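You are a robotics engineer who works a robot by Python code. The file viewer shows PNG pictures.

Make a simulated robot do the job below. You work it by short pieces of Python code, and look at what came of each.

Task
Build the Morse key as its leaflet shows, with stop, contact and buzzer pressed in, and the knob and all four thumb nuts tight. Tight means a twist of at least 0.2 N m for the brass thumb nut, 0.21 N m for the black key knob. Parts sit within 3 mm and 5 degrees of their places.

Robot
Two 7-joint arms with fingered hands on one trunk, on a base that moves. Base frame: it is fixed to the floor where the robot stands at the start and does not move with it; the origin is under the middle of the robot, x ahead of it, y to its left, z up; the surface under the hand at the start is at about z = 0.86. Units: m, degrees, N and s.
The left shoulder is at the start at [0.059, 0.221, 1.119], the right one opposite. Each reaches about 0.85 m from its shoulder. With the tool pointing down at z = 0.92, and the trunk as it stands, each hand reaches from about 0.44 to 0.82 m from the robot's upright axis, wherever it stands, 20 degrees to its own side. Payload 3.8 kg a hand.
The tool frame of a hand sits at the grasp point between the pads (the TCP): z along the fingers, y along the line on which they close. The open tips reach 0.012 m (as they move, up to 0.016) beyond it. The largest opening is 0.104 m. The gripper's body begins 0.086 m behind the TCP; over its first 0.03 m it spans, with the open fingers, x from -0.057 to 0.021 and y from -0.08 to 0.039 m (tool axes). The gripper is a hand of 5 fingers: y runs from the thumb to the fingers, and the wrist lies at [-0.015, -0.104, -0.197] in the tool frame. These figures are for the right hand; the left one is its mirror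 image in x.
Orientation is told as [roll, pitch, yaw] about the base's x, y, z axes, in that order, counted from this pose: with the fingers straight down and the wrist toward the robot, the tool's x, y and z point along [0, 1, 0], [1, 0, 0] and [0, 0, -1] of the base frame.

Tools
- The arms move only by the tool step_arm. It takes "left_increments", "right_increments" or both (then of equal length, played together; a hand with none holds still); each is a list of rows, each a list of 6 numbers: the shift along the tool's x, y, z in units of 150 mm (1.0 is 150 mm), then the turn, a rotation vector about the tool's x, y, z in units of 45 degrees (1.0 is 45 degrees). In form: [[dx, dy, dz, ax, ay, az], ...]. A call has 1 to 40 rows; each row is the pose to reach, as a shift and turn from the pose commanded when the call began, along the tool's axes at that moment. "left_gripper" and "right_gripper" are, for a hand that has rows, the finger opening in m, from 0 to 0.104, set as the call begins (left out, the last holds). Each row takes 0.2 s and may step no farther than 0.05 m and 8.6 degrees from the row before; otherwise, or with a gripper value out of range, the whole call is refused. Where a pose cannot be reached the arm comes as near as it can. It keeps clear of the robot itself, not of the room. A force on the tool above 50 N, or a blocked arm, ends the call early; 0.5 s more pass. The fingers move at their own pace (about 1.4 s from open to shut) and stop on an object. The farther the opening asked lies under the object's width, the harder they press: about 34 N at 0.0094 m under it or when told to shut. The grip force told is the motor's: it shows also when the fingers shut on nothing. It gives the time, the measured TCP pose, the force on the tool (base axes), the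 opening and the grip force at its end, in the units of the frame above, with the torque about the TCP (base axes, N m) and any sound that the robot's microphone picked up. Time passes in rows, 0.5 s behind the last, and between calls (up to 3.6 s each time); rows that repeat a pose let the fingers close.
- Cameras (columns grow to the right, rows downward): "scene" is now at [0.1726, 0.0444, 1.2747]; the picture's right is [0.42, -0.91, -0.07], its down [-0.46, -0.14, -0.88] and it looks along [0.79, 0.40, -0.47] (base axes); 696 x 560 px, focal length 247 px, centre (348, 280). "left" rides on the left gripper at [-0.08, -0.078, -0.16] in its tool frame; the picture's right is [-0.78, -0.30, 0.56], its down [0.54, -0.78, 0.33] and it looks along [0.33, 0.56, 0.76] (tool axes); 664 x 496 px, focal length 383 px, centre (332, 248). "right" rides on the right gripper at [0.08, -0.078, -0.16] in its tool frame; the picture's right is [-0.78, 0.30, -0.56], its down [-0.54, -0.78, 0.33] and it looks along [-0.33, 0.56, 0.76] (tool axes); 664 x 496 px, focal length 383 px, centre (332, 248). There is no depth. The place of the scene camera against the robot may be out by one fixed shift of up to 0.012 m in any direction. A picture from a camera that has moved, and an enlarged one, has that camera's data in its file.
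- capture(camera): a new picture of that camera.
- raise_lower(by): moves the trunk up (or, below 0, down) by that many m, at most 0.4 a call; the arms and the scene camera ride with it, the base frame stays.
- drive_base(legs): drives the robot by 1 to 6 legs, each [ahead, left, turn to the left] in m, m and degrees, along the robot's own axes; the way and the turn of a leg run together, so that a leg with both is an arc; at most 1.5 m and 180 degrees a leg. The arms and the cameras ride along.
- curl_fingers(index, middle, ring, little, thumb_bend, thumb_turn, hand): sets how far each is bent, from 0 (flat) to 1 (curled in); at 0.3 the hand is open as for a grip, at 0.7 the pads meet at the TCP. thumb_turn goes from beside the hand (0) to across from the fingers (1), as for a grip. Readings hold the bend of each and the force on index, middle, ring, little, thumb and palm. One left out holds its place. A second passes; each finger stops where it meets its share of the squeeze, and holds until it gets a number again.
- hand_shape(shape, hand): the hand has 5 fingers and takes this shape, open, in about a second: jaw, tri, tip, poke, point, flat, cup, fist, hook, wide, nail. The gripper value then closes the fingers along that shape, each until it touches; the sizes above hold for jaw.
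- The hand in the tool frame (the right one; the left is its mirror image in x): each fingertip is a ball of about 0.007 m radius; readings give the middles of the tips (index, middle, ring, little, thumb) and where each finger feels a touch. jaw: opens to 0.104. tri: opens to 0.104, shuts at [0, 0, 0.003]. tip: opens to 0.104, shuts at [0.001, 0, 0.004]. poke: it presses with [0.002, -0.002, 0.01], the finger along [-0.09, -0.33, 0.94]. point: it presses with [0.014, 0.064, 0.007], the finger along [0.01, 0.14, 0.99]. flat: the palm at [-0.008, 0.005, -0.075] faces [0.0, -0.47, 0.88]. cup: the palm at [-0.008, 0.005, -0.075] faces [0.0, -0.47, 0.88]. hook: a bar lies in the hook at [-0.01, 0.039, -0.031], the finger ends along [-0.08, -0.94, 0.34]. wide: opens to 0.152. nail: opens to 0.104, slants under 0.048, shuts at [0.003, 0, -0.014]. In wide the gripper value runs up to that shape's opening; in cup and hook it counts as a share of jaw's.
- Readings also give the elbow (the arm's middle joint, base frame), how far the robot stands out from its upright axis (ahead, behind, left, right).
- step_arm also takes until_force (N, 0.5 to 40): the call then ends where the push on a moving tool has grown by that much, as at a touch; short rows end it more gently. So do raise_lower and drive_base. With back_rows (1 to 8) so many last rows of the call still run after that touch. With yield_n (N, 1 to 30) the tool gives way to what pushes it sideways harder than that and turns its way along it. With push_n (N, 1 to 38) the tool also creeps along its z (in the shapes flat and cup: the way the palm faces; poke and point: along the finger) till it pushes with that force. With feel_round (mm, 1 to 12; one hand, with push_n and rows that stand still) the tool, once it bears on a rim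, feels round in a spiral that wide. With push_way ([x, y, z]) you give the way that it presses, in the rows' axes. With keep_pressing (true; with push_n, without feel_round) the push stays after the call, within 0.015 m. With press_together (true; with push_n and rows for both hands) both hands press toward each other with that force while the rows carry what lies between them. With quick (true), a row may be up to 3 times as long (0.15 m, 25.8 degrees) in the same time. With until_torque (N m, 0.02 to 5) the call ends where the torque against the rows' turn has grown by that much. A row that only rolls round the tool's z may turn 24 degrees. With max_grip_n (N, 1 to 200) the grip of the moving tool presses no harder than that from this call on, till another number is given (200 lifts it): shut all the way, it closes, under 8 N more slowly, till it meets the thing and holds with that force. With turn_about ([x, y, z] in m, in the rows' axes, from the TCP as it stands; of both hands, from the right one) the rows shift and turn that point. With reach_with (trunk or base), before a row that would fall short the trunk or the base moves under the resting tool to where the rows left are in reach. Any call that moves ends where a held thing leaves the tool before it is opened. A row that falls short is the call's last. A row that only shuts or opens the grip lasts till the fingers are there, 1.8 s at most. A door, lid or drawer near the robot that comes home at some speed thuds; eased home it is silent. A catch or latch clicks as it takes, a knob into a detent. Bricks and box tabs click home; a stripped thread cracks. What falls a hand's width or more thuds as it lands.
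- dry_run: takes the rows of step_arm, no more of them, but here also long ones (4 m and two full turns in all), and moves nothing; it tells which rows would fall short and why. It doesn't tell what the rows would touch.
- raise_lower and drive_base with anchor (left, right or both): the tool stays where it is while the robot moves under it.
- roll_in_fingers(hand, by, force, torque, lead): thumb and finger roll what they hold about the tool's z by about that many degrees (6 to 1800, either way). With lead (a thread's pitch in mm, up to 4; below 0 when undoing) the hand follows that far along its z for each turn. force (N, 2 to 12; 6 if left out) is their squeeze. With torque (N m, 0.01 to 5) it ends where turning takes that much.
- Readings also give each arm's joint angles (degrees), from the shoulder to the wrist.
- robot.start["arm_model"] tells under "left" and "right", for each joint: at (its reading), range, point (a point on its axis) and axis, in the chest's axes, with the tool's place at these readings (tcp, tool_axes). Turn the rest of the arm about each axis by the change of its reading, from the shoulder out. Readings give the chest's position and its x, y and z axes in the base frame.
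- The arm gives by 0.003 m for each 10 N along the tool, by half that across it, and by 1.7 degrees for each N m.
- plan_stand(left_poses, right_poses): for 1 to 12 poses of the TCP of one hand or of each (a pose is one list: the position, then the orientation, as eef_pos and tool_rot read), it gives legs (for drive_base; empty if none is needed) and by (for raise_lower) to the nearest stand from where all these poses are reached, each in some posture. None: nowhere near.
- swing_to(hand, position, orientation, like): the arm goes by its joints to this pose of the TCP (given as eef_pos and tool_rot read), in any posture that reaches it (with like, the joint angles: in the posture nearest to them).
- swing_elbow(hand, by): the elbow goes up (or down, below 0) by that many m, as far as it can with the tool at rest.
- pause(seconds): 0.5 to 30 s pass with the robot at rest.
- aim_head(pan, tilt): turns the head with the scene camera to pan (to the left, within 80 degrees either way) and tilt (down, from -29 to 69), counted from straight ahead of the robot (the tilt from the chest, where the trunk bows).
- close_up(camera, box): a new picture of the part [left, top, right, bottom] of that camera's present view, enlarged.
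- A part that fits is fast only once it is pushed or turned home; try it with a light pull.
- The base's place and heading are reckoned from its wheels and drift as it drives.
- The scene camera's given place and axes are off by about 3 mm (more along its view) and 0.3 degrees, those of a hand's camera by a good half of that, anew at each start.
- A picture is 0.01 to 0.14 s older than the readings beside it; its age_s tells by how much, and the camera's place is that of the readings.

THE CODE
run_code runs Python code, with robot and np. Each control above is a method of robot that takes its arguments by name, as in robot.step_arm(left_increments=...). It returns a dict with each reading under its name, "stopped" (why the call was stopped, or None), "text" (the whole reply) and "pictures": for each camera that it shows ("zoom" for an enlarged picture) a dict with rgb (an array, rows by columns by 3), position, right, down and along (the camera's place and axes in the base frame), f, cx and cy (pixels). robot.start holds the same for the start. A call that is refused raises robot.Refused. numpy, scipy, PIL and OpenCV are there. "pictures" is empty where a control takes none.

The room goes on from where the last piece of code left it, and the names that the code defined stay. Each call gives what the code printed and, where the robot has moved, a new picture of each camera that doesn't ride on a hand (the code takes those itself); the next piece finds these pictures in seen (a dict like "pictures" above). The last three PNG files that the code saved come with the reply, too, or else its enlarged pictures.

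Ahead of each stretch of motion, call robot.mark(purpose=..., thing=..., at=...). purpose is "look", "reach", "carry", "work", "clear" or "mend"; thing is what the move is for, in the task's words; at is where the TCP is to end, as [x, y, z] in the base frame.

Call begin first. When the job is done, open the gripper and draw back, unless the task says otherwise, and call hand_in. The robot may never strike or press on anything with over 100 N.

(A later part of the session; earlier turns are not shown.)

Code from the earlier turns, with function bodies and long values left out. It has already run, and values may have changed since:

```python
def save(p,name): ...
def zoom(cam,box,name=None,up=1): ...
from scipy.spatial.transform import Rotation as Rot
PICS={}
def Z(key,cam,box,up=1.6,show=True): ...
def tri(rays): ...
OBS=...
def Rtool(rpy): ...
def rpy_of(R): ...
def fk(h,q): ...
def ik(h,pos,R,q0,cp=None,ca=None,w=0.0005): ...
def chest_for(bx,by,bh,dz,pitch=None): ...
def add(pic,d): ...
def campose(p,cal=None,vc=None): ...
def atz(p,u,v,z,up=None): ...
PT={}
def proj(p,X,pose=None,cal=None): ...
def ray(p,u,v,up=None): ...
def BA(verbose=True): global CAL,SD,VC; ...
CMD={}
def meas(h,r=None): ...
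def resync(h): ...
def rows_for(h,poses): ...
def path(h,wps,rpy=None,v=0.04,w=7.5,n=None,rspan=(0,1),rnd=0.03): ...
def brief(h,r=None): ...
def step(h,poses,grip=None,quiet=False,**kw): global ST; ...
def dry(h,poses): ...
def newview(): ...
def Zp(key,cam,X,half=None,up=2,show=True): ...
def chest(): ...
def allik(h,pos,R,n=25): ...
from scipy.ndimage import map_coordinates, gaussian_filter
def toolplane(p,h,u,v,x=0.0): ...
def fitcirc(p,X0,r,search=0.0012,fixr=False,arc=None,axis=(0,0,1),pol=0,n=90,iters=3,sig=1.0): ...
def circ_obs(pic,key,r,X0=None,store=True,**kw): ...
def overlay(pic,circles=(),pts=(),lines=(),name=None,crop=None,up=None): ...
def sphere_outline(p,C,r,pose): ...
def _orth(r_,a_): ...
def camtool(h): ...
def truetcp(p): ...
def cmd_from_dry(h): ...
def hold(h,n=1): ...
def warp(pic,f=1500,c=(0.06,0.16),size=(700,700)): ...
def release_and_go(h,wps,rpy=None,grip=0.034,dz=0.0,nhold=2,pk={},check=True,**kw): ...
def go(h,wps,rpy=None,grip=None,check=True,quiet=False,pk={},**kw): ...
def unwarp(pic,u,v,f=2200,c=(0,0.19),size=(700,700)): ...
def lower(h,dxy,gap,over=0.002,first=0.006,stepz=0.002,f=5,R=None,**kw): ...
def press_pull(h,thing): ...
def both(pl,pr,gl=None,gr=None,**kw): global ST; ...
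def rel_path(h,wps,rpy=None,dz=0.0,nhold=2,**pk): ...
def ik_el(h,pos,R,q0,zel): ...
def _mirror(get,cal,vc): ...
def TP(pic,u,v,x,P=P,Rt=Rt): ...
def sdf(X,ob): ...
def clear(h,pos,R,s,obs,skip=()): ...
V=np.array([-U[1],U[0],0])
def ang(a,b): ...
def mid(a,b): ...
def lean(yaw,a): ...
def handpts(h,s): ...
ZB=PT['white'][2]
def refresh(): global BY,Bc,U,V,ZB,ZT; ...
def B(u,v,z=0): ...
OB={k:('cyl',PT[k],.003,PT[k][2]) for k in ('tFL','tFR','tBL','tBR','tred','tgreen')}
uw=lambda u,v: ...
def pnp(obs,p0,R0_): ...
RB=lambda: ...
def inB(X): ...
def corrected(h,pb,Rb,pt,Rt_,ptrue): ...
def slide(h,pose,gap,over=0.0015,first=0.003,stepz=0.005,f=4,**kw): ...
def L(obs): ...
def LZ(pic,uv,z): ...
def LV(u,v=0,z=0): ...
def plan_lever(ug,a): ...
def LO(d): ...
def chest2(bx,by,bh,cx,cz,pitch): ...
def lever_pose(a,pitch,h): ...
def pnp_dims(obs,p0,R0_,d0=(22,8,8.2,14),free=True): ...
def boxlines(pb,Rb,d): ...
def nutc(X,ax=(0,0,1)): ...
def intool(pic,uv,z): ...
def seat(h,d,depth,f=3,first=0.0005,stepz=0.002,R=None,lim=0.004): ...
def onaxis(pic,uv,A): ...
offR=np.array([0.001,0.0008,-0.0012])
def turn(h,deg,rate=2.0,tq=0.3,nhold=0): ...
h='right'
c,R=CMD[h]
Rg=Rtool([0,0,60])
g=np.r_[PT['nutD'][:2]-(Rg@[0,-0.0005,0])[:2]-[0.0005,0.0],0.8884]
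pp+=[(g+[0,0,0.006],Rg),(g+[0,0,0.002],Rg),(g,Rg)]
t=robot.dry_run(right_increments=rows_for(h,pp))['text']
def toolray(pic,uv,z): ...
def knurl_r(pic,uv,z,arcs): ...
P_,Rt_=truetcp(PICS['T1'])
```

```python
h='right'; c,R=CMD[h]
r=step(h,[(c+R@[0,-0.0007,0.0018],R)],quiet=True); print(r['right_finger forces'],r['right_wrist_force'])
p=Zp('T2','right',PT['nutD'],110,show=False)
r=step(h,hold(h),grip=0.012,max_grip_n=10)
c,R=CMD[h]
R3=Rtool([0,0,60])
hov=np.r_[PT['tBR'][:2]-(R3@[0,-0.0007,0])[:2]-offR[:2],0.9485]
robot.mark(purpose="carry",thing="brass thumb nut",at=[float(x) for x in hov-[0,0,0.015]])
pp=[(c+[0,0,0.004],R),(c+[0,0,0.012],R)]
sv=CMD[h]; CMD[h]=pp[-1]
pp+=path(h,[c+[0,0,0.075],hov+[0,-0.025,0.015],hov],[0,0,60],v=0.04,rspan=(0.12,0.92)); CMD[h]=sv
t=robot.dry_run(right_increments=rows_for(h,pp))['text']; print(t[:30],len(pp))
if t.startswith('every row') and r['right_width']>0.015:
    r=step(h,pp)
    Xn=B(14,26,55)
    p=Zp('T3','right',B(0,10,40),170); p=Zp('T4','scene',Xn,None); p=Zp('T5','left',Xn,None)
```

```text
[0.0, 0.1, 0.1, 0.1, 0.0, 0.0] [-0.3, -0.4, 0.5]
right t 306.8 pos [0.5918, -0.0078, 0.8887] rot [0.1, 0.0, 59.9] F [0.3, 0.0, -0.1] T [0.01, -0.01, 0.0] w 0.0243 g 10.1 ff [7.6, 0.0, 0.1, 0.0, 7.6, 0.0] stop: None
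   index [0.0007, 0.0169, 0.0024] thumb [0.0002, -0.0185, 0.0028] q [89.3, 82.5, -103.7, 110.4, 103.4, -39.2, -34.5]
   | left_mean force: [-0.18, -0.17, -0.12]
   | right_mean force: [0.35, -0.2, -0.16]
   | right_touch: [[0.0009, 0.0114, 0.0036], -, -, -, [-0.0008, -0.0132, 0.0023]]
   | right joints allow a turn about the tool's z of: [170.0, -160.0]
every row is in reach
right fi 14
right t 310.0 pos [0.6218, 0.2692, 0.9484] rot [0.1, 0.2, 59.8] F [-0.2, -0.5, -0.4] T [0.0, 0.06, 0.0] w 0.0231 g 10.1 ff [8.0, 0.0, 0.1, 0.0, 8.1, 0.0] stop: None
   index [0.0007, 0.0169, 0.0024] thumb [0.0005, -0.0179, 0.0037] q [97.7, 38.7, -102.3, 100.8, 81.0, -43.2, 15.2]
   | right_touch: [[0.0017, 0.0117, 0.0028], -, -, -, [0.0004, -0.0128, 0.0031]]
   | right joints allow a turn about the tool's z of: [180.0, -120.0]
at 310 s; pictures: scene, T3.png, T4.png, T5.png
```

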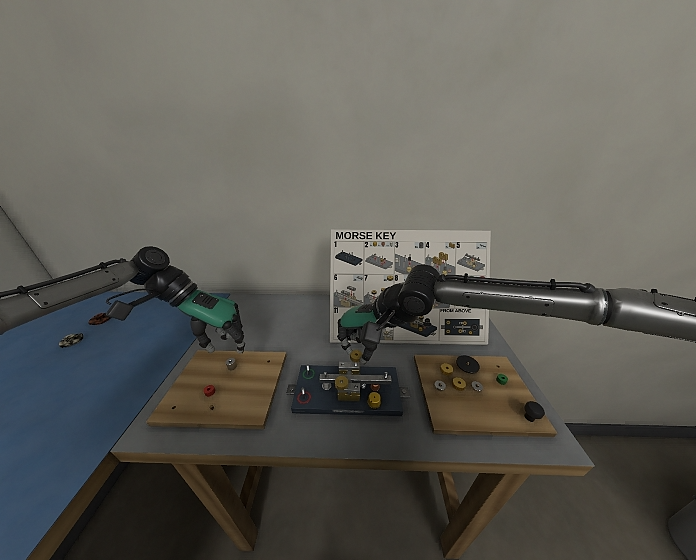

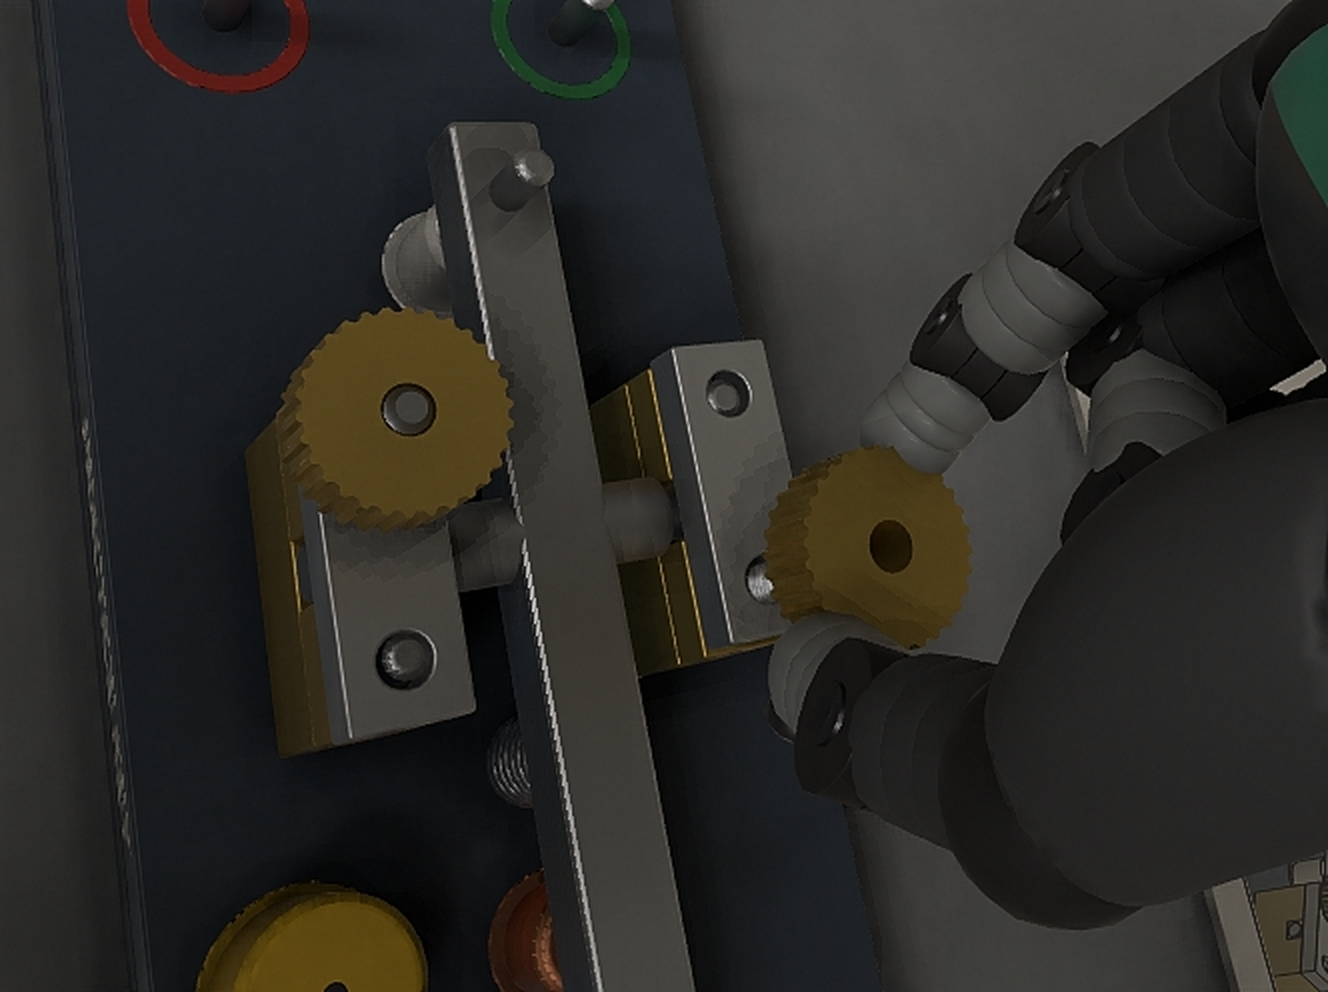

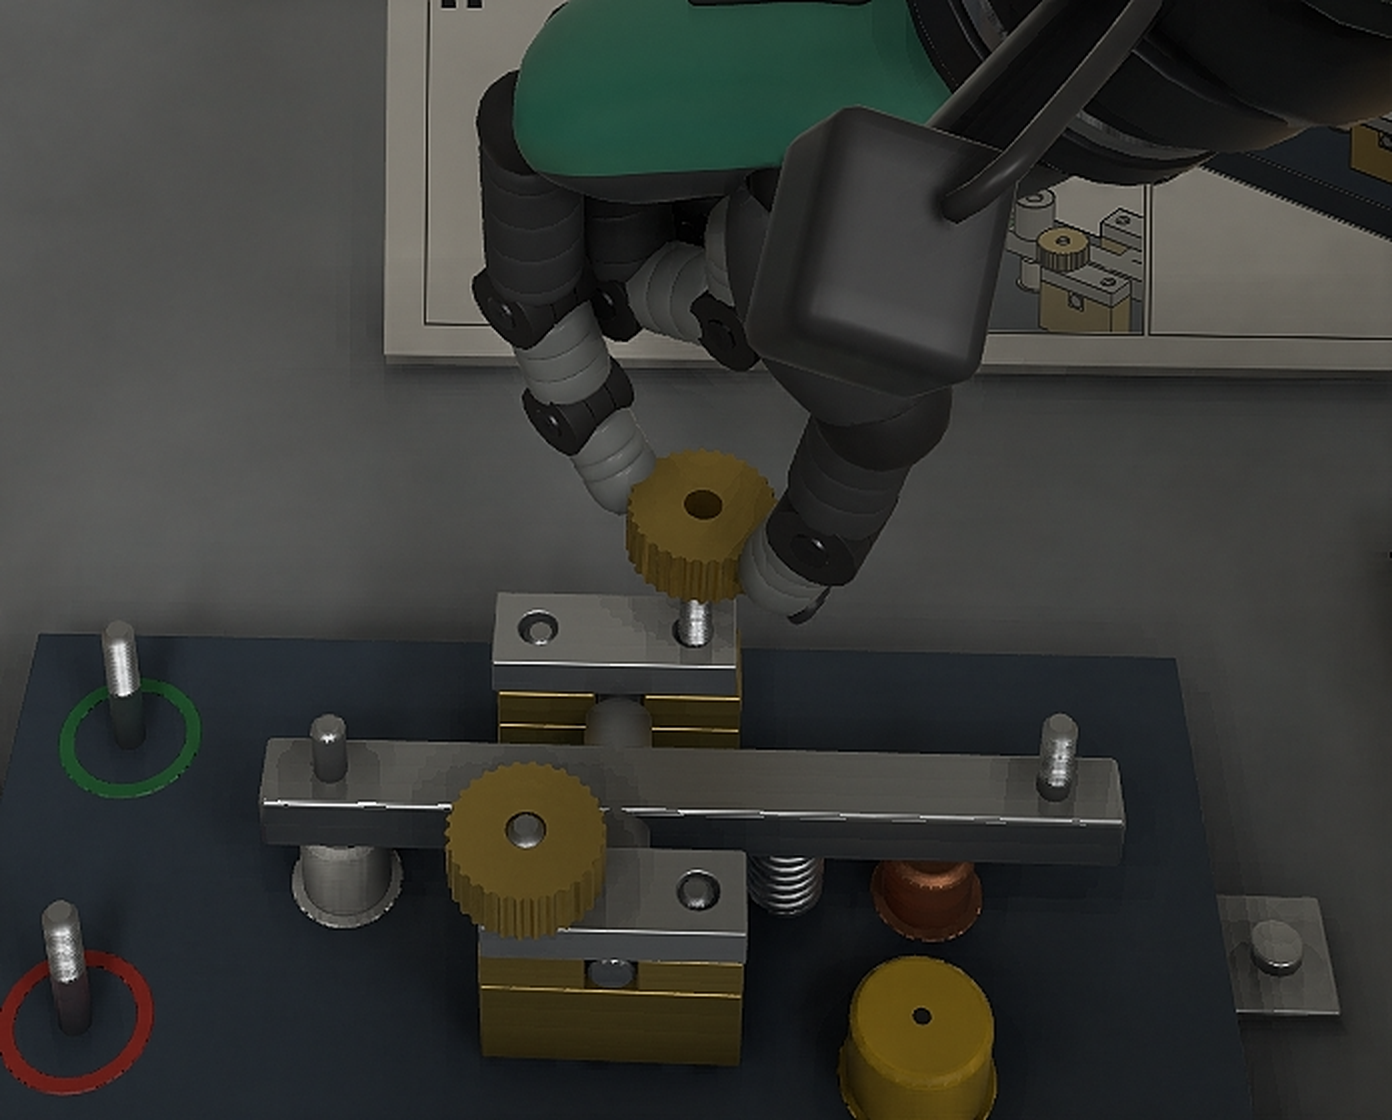

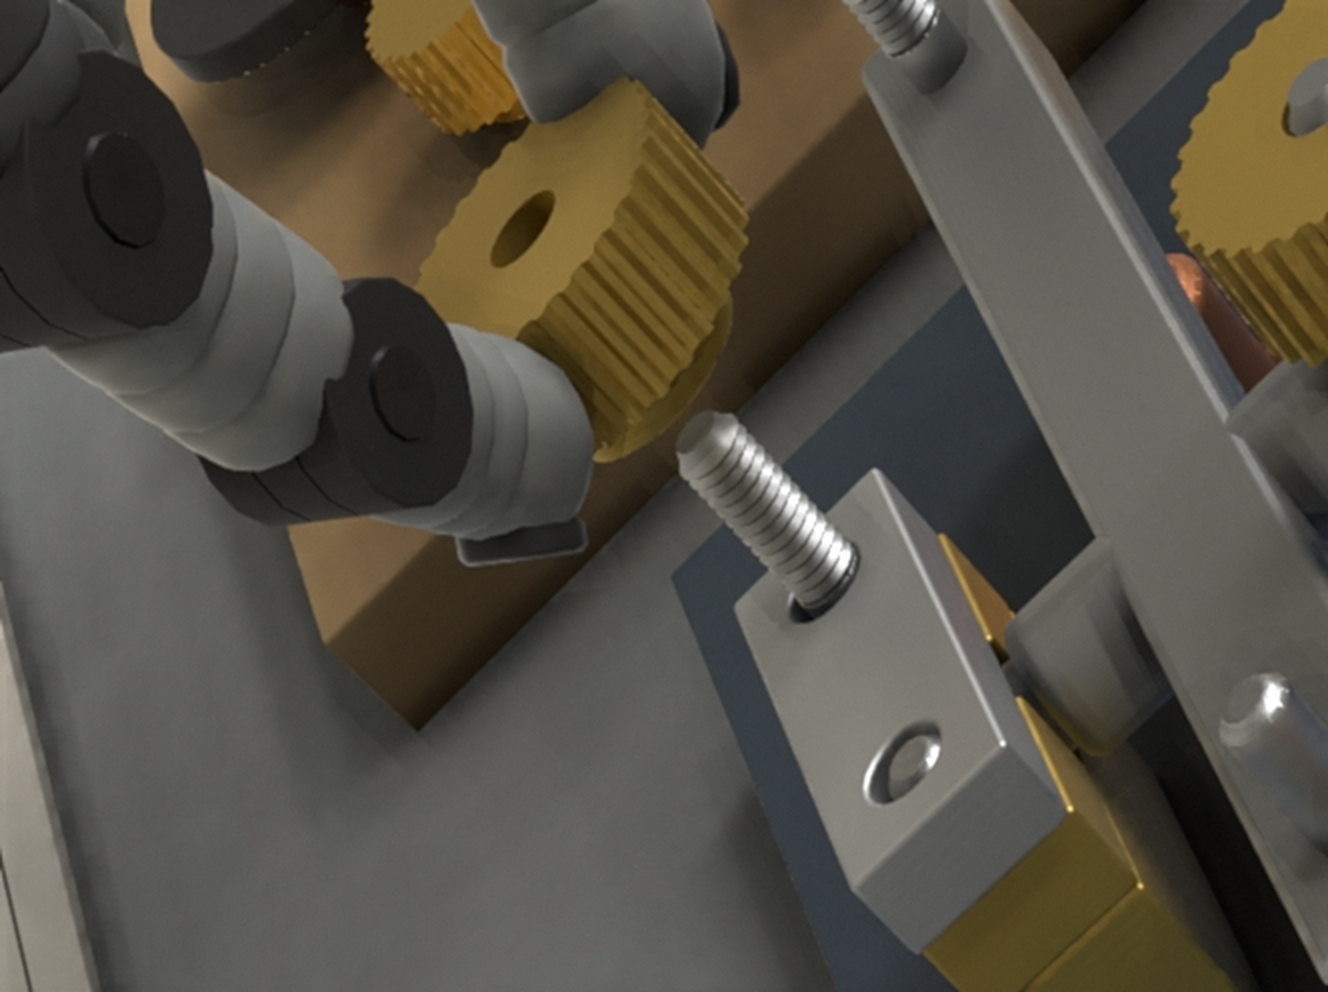

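```python
add('T3',dict(tFL=(409,409),tFR=(405,661),tBL=(726,397),n2=(891,546)))
add('T4',dict(tFL=(525,828),tFR=(696,892),tBL=(539,633),tred=(61,913),tgreen=(118,632),buzz2=(922,1016),green=(130,739),n2=(703,504)))
add('T5',dict(tBR=(700,435),tBL=(912,768),n2=(523,229)))
PT['n2']=B(14,26,69)
BA(False); refresh()
P_,Rt_=truetcp(PICS['T3']); print('n2',inB(PT['n2']),'in tool',Rt_.T@(PT['n2']-P_),'off',P_-CMD['right'][0],rpy_of(Rt_), inB(PT['tBR']))
def ring(X,r,ax=(0,0,1),n=48):
    ax=np.array(ax,float); ax/=np.linalg.norm(ax); e1=np.array([1,0,0.])-ax*ax[0]; e1/=np.linalg.norm(e1); e2=np.cross(ax,e1)
    return np.array([X+r*(np.cos(t)*e1+np.sin(t)*e2) for t in np.linspace(0,2*np.pi,n+1)])
def nutl(X,ax=(0,0,1)):
    ax=np.array(ax,float); return [ring(X,0.0129,ax),ring(X,0.0034,ax),ring(X-ax*0.010,0.0129,ax),ring(X-ax*0.014,0.010,ax)]
overlay('T5',lines=nutl(PT['n2']),pts=[PT['tBR']],crop=(350,50,900,650))
overlay('T4',lines=nutl(PT['n2']),pts=[PT['tBR']],crop=(580*2,420*2,840*2,680*2),up=4)
overlay('T3',lines=nutl(PT['n2']),pts=[PT['tBR']],crop=(720*2,410*2,1010*2,690*2),up=4)
```

```text
n2 [14.69 25.14 69.97] in tool [ 0.0004 -0.002  -0.001 ] off [ 0.0013  0.0009 -0.0015] [ 0.0101  0.1084 59.7856] [14.06 25.84 50.65]
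at 310 s; pictures: T5_o.png, T4_o.png, T3_o.png
```

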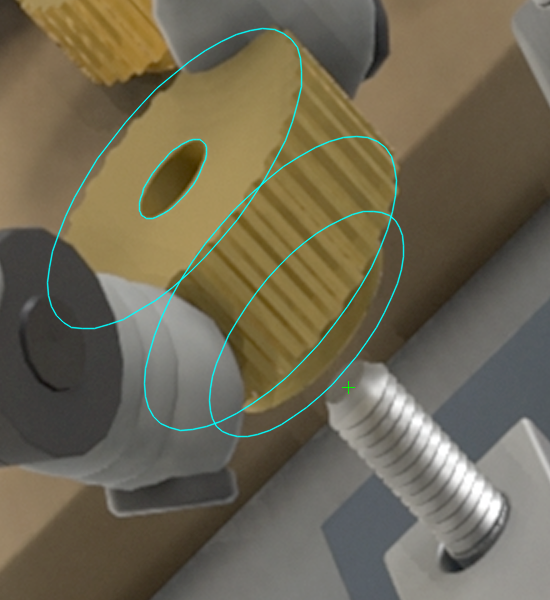

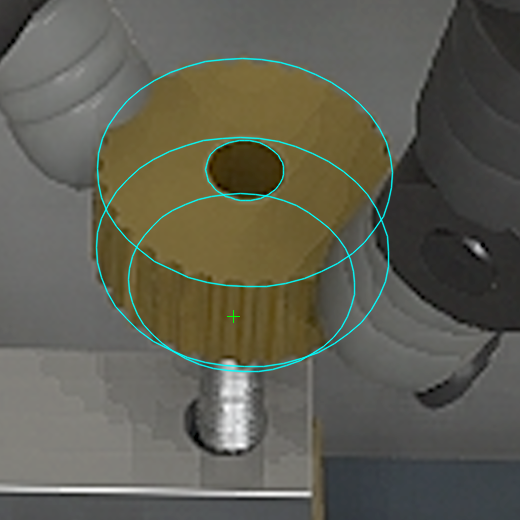

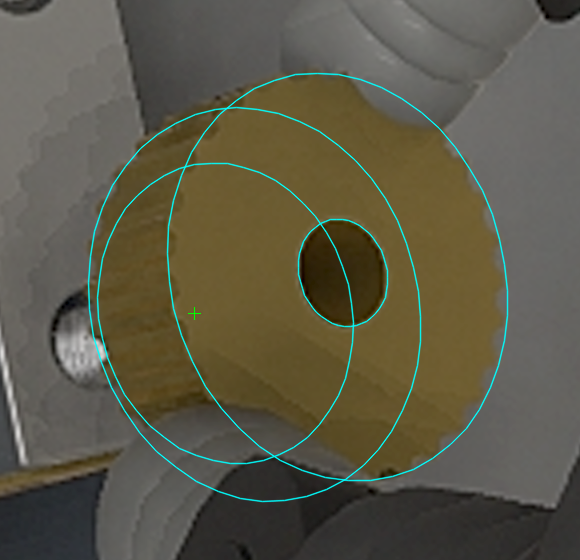

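```python
h='right'
dR=Rot.from_rotvec(-np.radians(2)*V).as_matrix()
d=PT['tBR']-PT['n2']; del OBS['n2']
r=seat(h,d,0.0185,f=3,first=0.001,stepz=0.0025,R=dR@CMD[h][1])
p=Zp('T6','right',B(0,10,40),170); p=Zp('T7','left',B(14,26,45),None)
```

```text
right t 311.9 pos [0.6239, 0.2696, 0.9308] rot [-1.1, 1.5, 59.8] F [-1.6, 0.2, 1.6] T [0.02, -0.02, 0.01] w 0.0231 g 9.6 ff [7.9, 0.1, 0.0, 0.0, 8.3, 0.0] stop: None
   index [0.0004, 0.017, 0.0032] thumb [0.001, -0.0185, 0.0017] q [96.6, 37.2, -103.2, 99.6, 78.6, -43.4, 16.2]
   | right_touch: [[0.0013, 0.0129, 0.0038], -, -, -, [-0.0001, -0.0118, 0.002]]
   | right joints allow a turn about the tool's z of: [180.0, -110.0]
cmd [0.6235 0.2697 0.93  ] went down mm 18.5
at 312 s; pictures: scene, T6.png, T7.png
```

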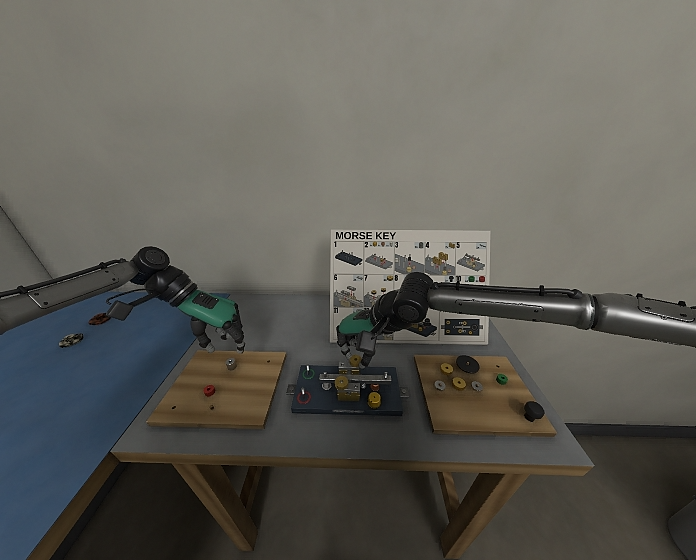

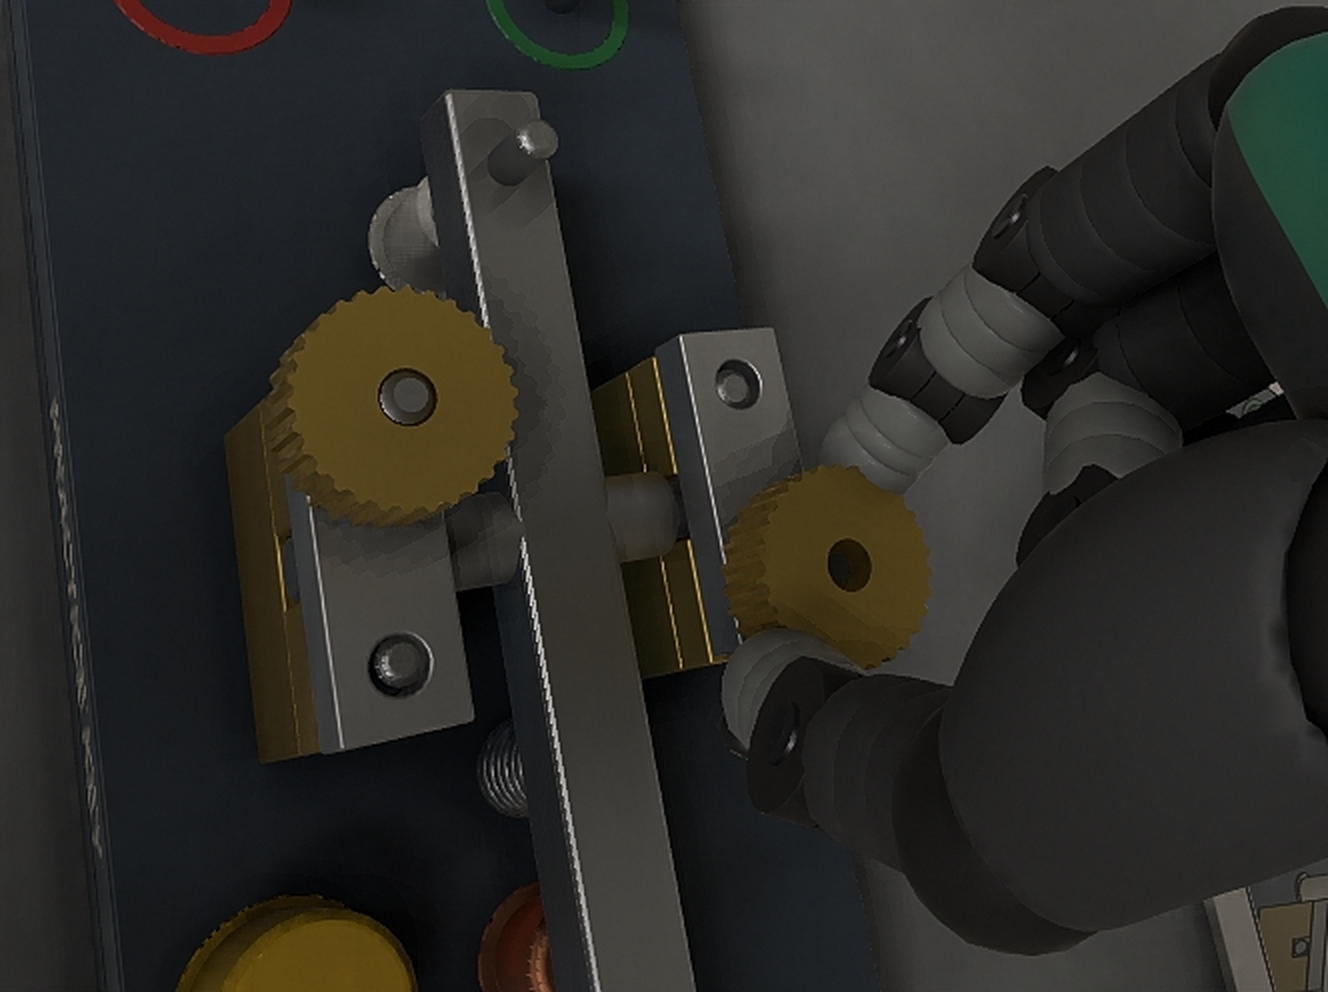

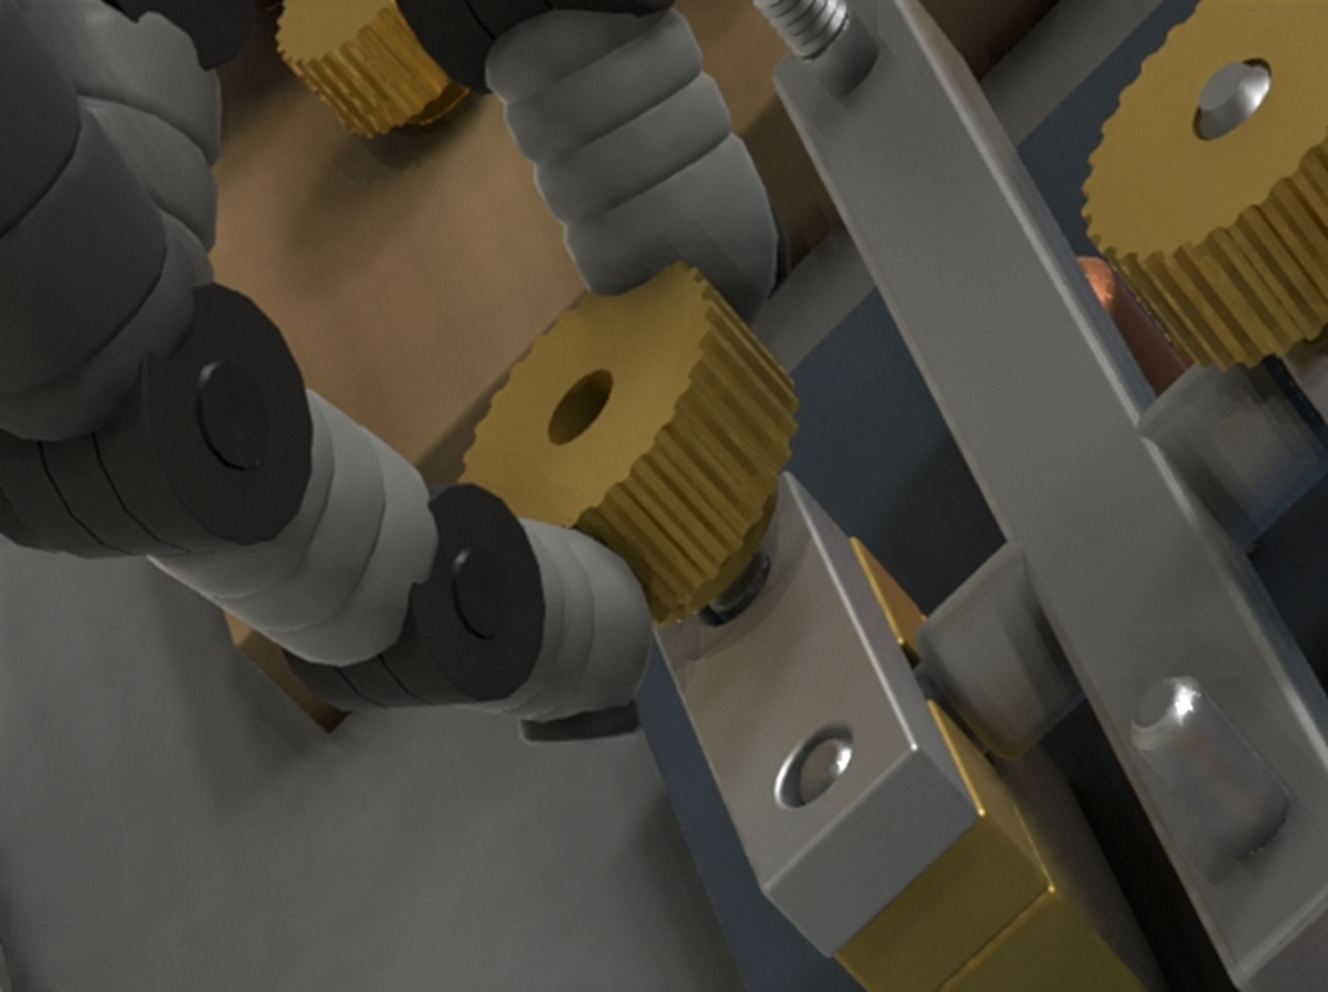

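```python
add('T6',dict(tFL=(408,396),tFR=(399,664),tBL=(734,385)))
add('T7',dict(tFL=(1220,92),tBL=(824,772)))
BA(False); refresh()
for pic,uv in (('T6',(849,564)),('T7',(581,407))):
    X,e=onaxis(pic,uv,PT['tBR']); print(pic,inB(X),e)
P_,Rt_=truetcp(PICS['T6']); print('nut in tool',Rt_.T@(X-P_),'off',P_-CMD['right'][0],inB(P_),rpy_of(Rt_))
```

```text
T6 [14.06 25.84 53.82] [0.7121 1.7303]
T7 [14.06 25.84 53.92] [-2.6634  3.0641]
nut in tool [ 0.0003 -0.0015 -0.0014] off [0.0011 0.0005 0.0006] [13.09 27.04 52.53] [-1.0672  1.415  59.7588]
at 312 s; pictures: none, as the robot has not moved
```

```python
h='right'
robot.mark(purpose="work",thing="brass thumb nut",at=[float(x) for x in CMD[h][0]-[0,0,0.003]])
c0,R0c=CMD[h]
r=robot.roll_in_fingers(hand=h,by=1500,lead=0.55,torque=0.06); ST=r; brief(h)
p=Zp('T8','left',B(14,26,45),None); p=Zp('T9','right',B(0,10,40),170)
```

```text
right t 365.4 pos [0.6236, 0.2695, 0.9271] rot [-1.1, 1.7, 59.7] F [0.4, -0.4, -0.4] T [0.0, -0.01, 0.04] w 0.0343 g 0.2 ff [0.0, 0.0, 0.0, 0.1, 0.0, 0.1] stop: the twist at the wrist rose to the torque asked for
   index [-0.0003, 0.0222, 0.0027] thumb [0.0015, -0.0216, 0.0022] q [96.3, 37.1, -103.3, 99.4, 78.5, -43.2, 16.2]
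   | fingers rolled: 1105.0
   | strokes: 27
at 365 s; pictures: scene, T8.png, T9.png
```

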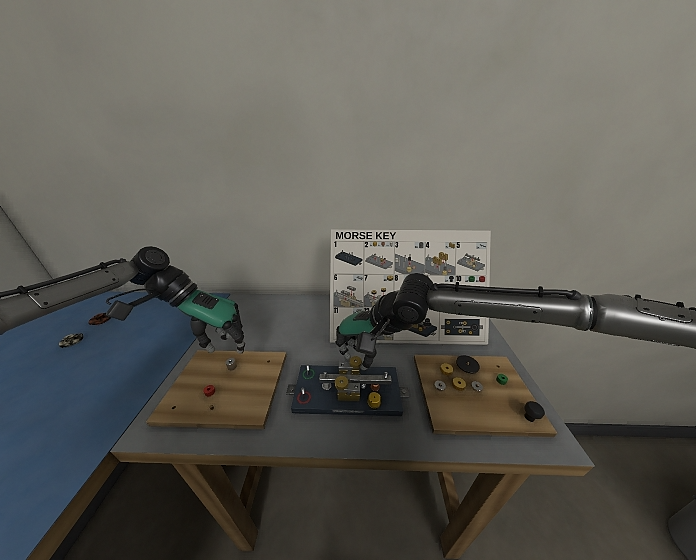

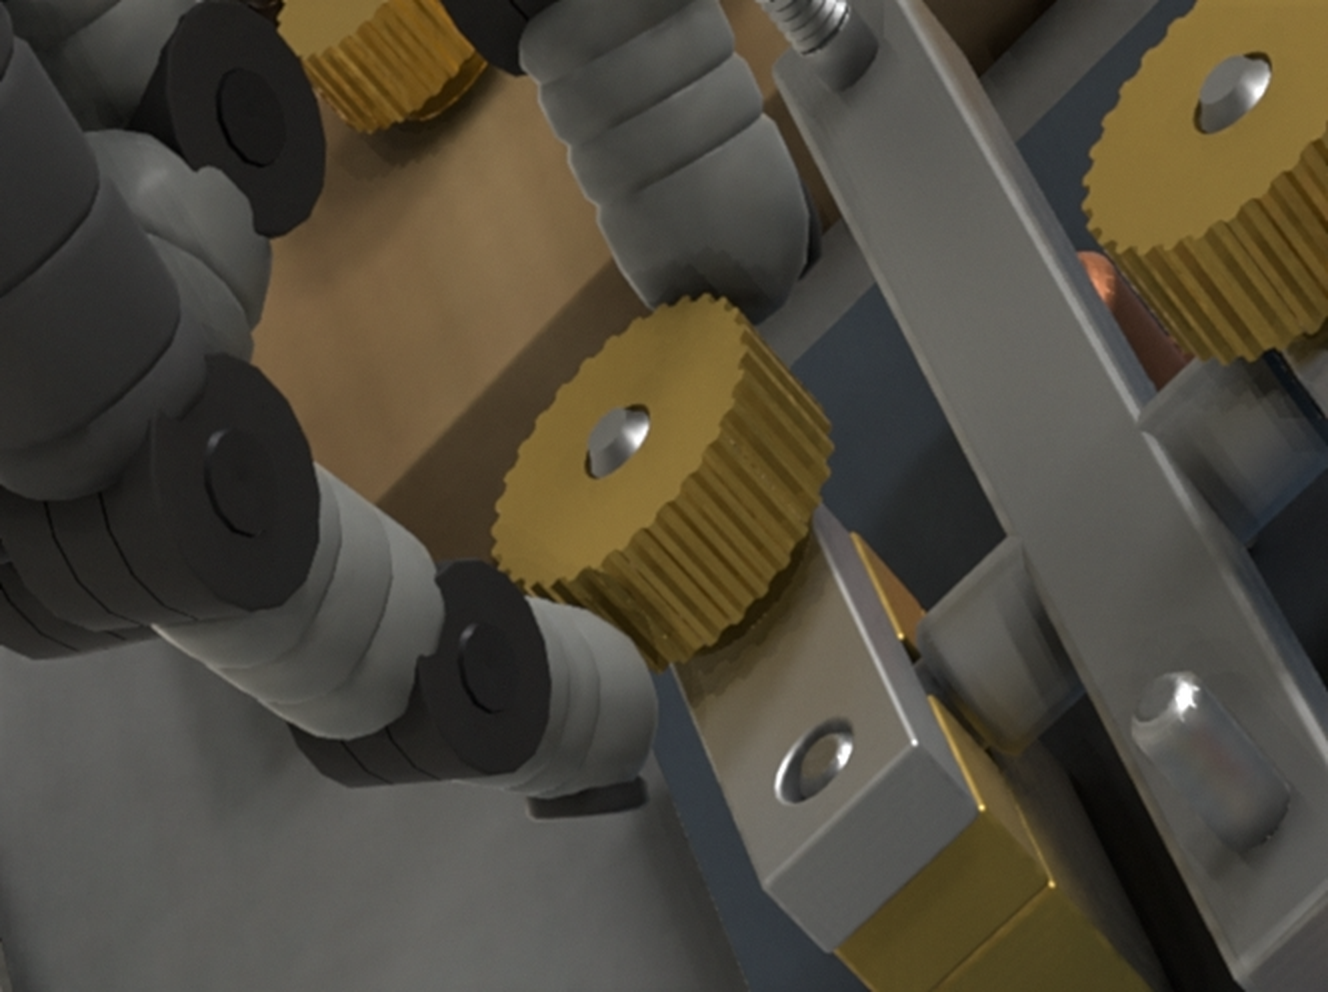

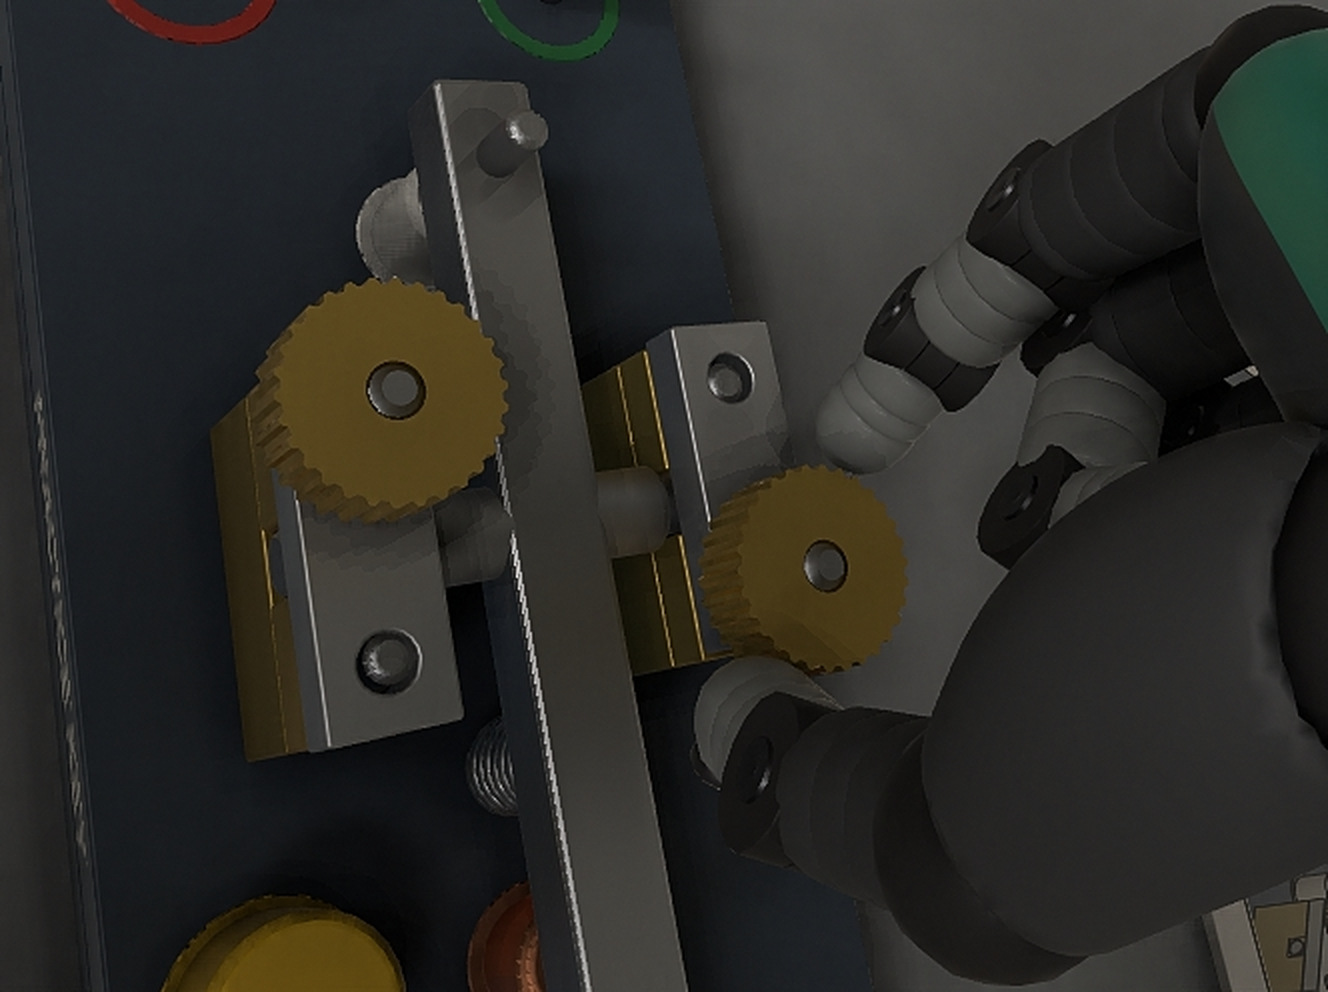

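```python
add('T9',dict(tFL=(397,390),tFR=(389,661),tBL=(728,379),tBR=(829,565)))
BA(False); refresh()
h='right'; R=CMD[h][1]; CMD[h]=(cmd_from_dry(h),R); print(CMD[h][0])
P_,Rt_=truetcp(PICS['T9']); off=P_-CMD[h][0]; print('off',off,inB(P_),'stud in tool',Rt_.T@(PT['tBR']-P_))
Rg=Rtool([0,0,52]); gt=np.r_[PT['tBR'][:2]-(Rg@[0,-0.0004,0])[:2],ZB+0.0482]
print([ (y,clear(h,gt,Rtool([0,0,y]),0.0165,OB,skip=('tBR',))) for y in (52,40,25,10)])
g=gt-off; print(g-CMD[h][0])
for yaw in (30,10): print(yaw,robot.dry_run(right_increments=rows_for(h,[(g,Rtool([0,0,yaw]))]))['text'][:22])
assert np.linalg.norm(g-CMD[h][0])<0.005
r=go(h,[g],[0,0,52],pk=dict(n=3),quiet=True); print(r['right_finger forces'])
r=step(h,hold(h),grip=0.010,max_grip_n=30)
r=turn(h,12,2.0,0.26)
```

```text
[0.6237 0.2696 0.9292]
off [ 0.0013  0.0007 -0.0012] [13.06 27.47 49.96] stud in tool [ 0.0007 -0.0018 -0.0006]
[(52, (np.float64(1.5), 'capB')), (40, (np.float64(2.7), 'capB')), (25, (np.float64(3.9), 'capB')), (10, (np.float64(4.6), 'capB'))]
[-0.0013 -0.0009 -0.0018]
30 every row is in reach

10 every row is in reach

[0.0, 0.1, 0.1, 0.0, 0.0, 0.1]
right t 367.7 pos [0.6232, 0.2697, 0.9274] rot [0.3, 0.1, 51.9] F [1.3, 0.9, 0.3] T [0.04, -0.07, -0.02] w 0.0155 g 24.0 ff [27.0, 0.0, 0.0, 0.0, 26.5, 0.0] stop: None
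   index [0.0003, 0.0175, 0.004] thumb [0.0008, -0.016, 0.003] q [95.7, 38.2, -103.5, 102.3, 69.8, -43.5, 30.5]
   | left_mean force: [0.01, -0.13, 0.1]
   | right_mean force: [0.43, 0.3, 0.07]
   | right_touch: [[0.0008, 0.0133, 0.0041], -, -, -, [0.0004, -0.0123, 0.0028]]
   | right joints allow a turn about the tool's z of: [170.0, -130.0]
right t 369.2 pos [0.6225, 0.2706, 0.9261] rot [0.0, 0.3, 40.4] F [0.2, 2.9, -0.1] T [0.06, -0.05, 0.1] w 0.0158 g 21.3 ff [22.7, 0.0, 0.0, 0.1, 20.6, 0.0] stop: None
   index [0.0007, 0.0169, 0.0042] thumb [-0.0021, -0.0168, 0.0025] q [96.6, 36.8, -104.2, 105.1, 59.9, -49.5, 49.7]
   | right_touch: [[0.0004, 0.0127, 0.0042], -, -, -, [-0.0026, -0.0113, 0.0029]]
   | right joints allow a turn about the tool's z of: [160.0, -140.0]
at 369 s; pictures: scene
```

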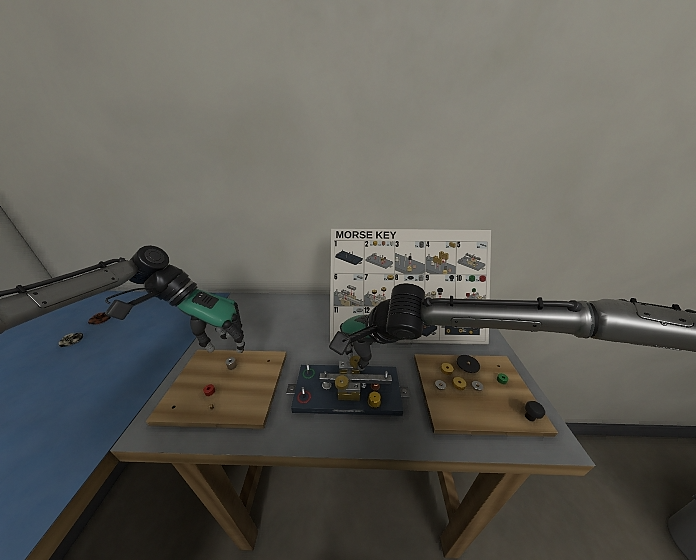

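```python
def turn(h,deg,rate=2.0,tq=0.3,nhold=0,**kw):
    c,R=CMD[h]; n=int(np.ceil(abs(deg)/rate))
    pp=[(c,R@Rot.from_rotvec([0,0,np.radians(deg*(i+1)/n)]).as_matrix()) for i in range(n)]; pp+=[pp[-1]]*nhold
    r=step(h,pp,until_torque=tq,**kw)
    if r['stopped']: CMD[h]=(c,Rtool([*rpy_of(R)[:2],r[h+'_tool_rot'][2]]))
    return r
p=Zp('U1','left',B(14,26,45),None,show=False)
r=turn(h,24,2.0,0.2,grip=0.004,max_grip_n=30)
p=Zp('U2','left',B(14,26,45),None)
```

```text
right t 372.7 pos [0.6234, 0.2696, 0.9272] rot [-0.2, -0.1, 16.6] F [1.3, 1.8, 0.2] T [0.06, 0.0, 0.2] w 0.0144 g 30.5 ff [30.2, 0.0, 0.0, 0.0, 27.9, 0.0] stop: None
   index [0.0007, 0.0169, 0.0042] thumb [0.0006, -0.016, 0.0032] q [95.6, 31.9, -103.1, 106.6, 49.2, -66.5, 79.1]
   | right_touch: [[0.0007, 0.0134, 0.0042], -, -, -, [0.0011, -0.0125, 0.0028]]
   | right joints allow a turn about the tool's z of: [130.0, -170.0]
at 373 s; pictures: scene, U2.png
```

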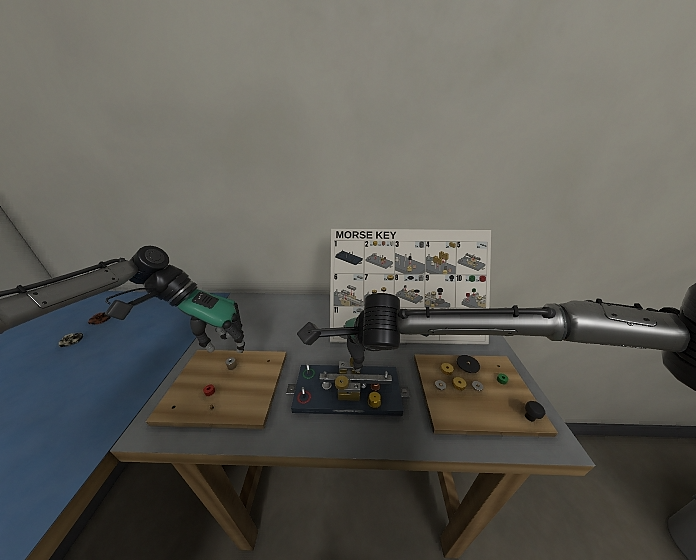

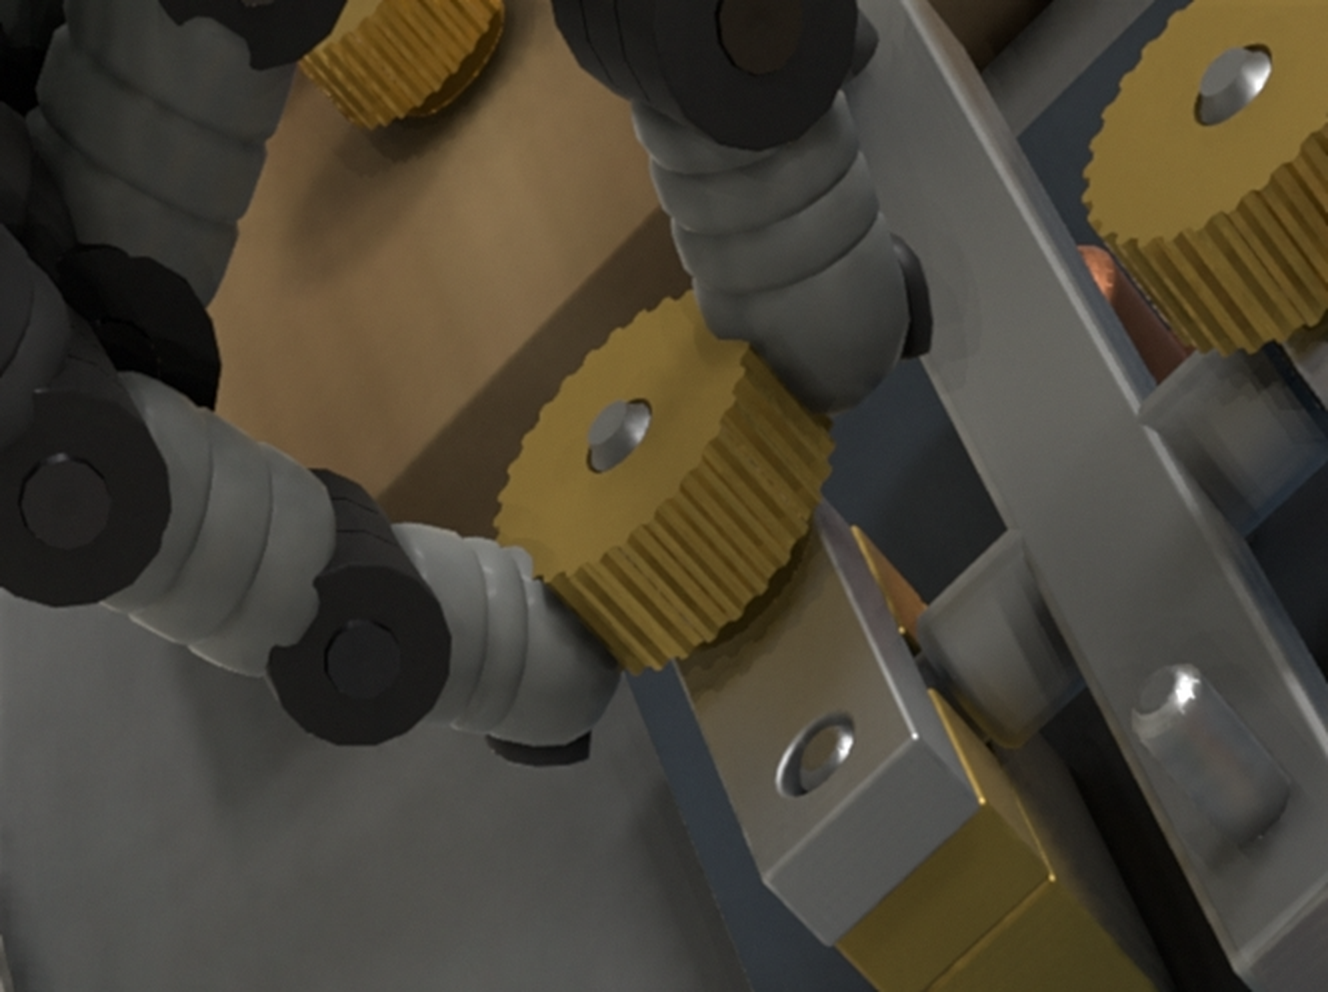

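```python
c,R=CMD[h]; t=robot.dry_run(right_increments=[[0,0,0,0,0,14/45]])['text']; print(t[:30], clear(h,gt,Rtool([0,0,2]),0.0165,OB,skip=('tBR',)))
if t.startswith('every row'): r=turn(h,14,2.0,0.13)
```

```text
every row is in reach
right fi (np.float64(4.6), 'capB')
right t 374.3 pos [0.6232, 0.2696, 0.9263] rot [-0.2, -0.1, 2.6] F [0.4, 2.8, 0.4] T [0.07, -0.09, 0.28] w 0.0144 g 29.8 ff [31.9, 0.0, 0.0, 0.0, 29.9, 0.0] stop: None
   index [0.0007, 0.0169, 0.0042] thumb [-0.0001, -0.0165, 0.0036] q [94.3, 27.6, -101.6, 104.6, 48.3, -77.1, 91.8]
   | right_touch: [[0.0006, 0.0132, 0.0042], -, -, -, [-0.0005, -0.0123, 0.0032]]
   | right joints allow a turn about the tool's z of: [120.0, -180.0]
at 374 s; pictures: scene
```

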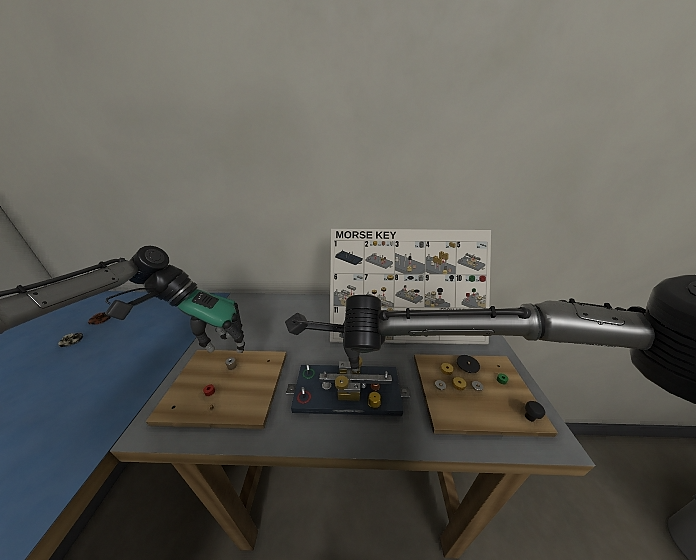

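```python
OB['nutB']=('cyl',PT['tBR'],0.013,ZB+0.0502)
p=Zp('V1','left',PT['weight'],120); p=Zp('V2','scene',PT['disc'],None); p=Zp('V3','left',PT['disc'],None)
```

```text
at 374 s; pictures: V1.png, V2.png, V3.png
```

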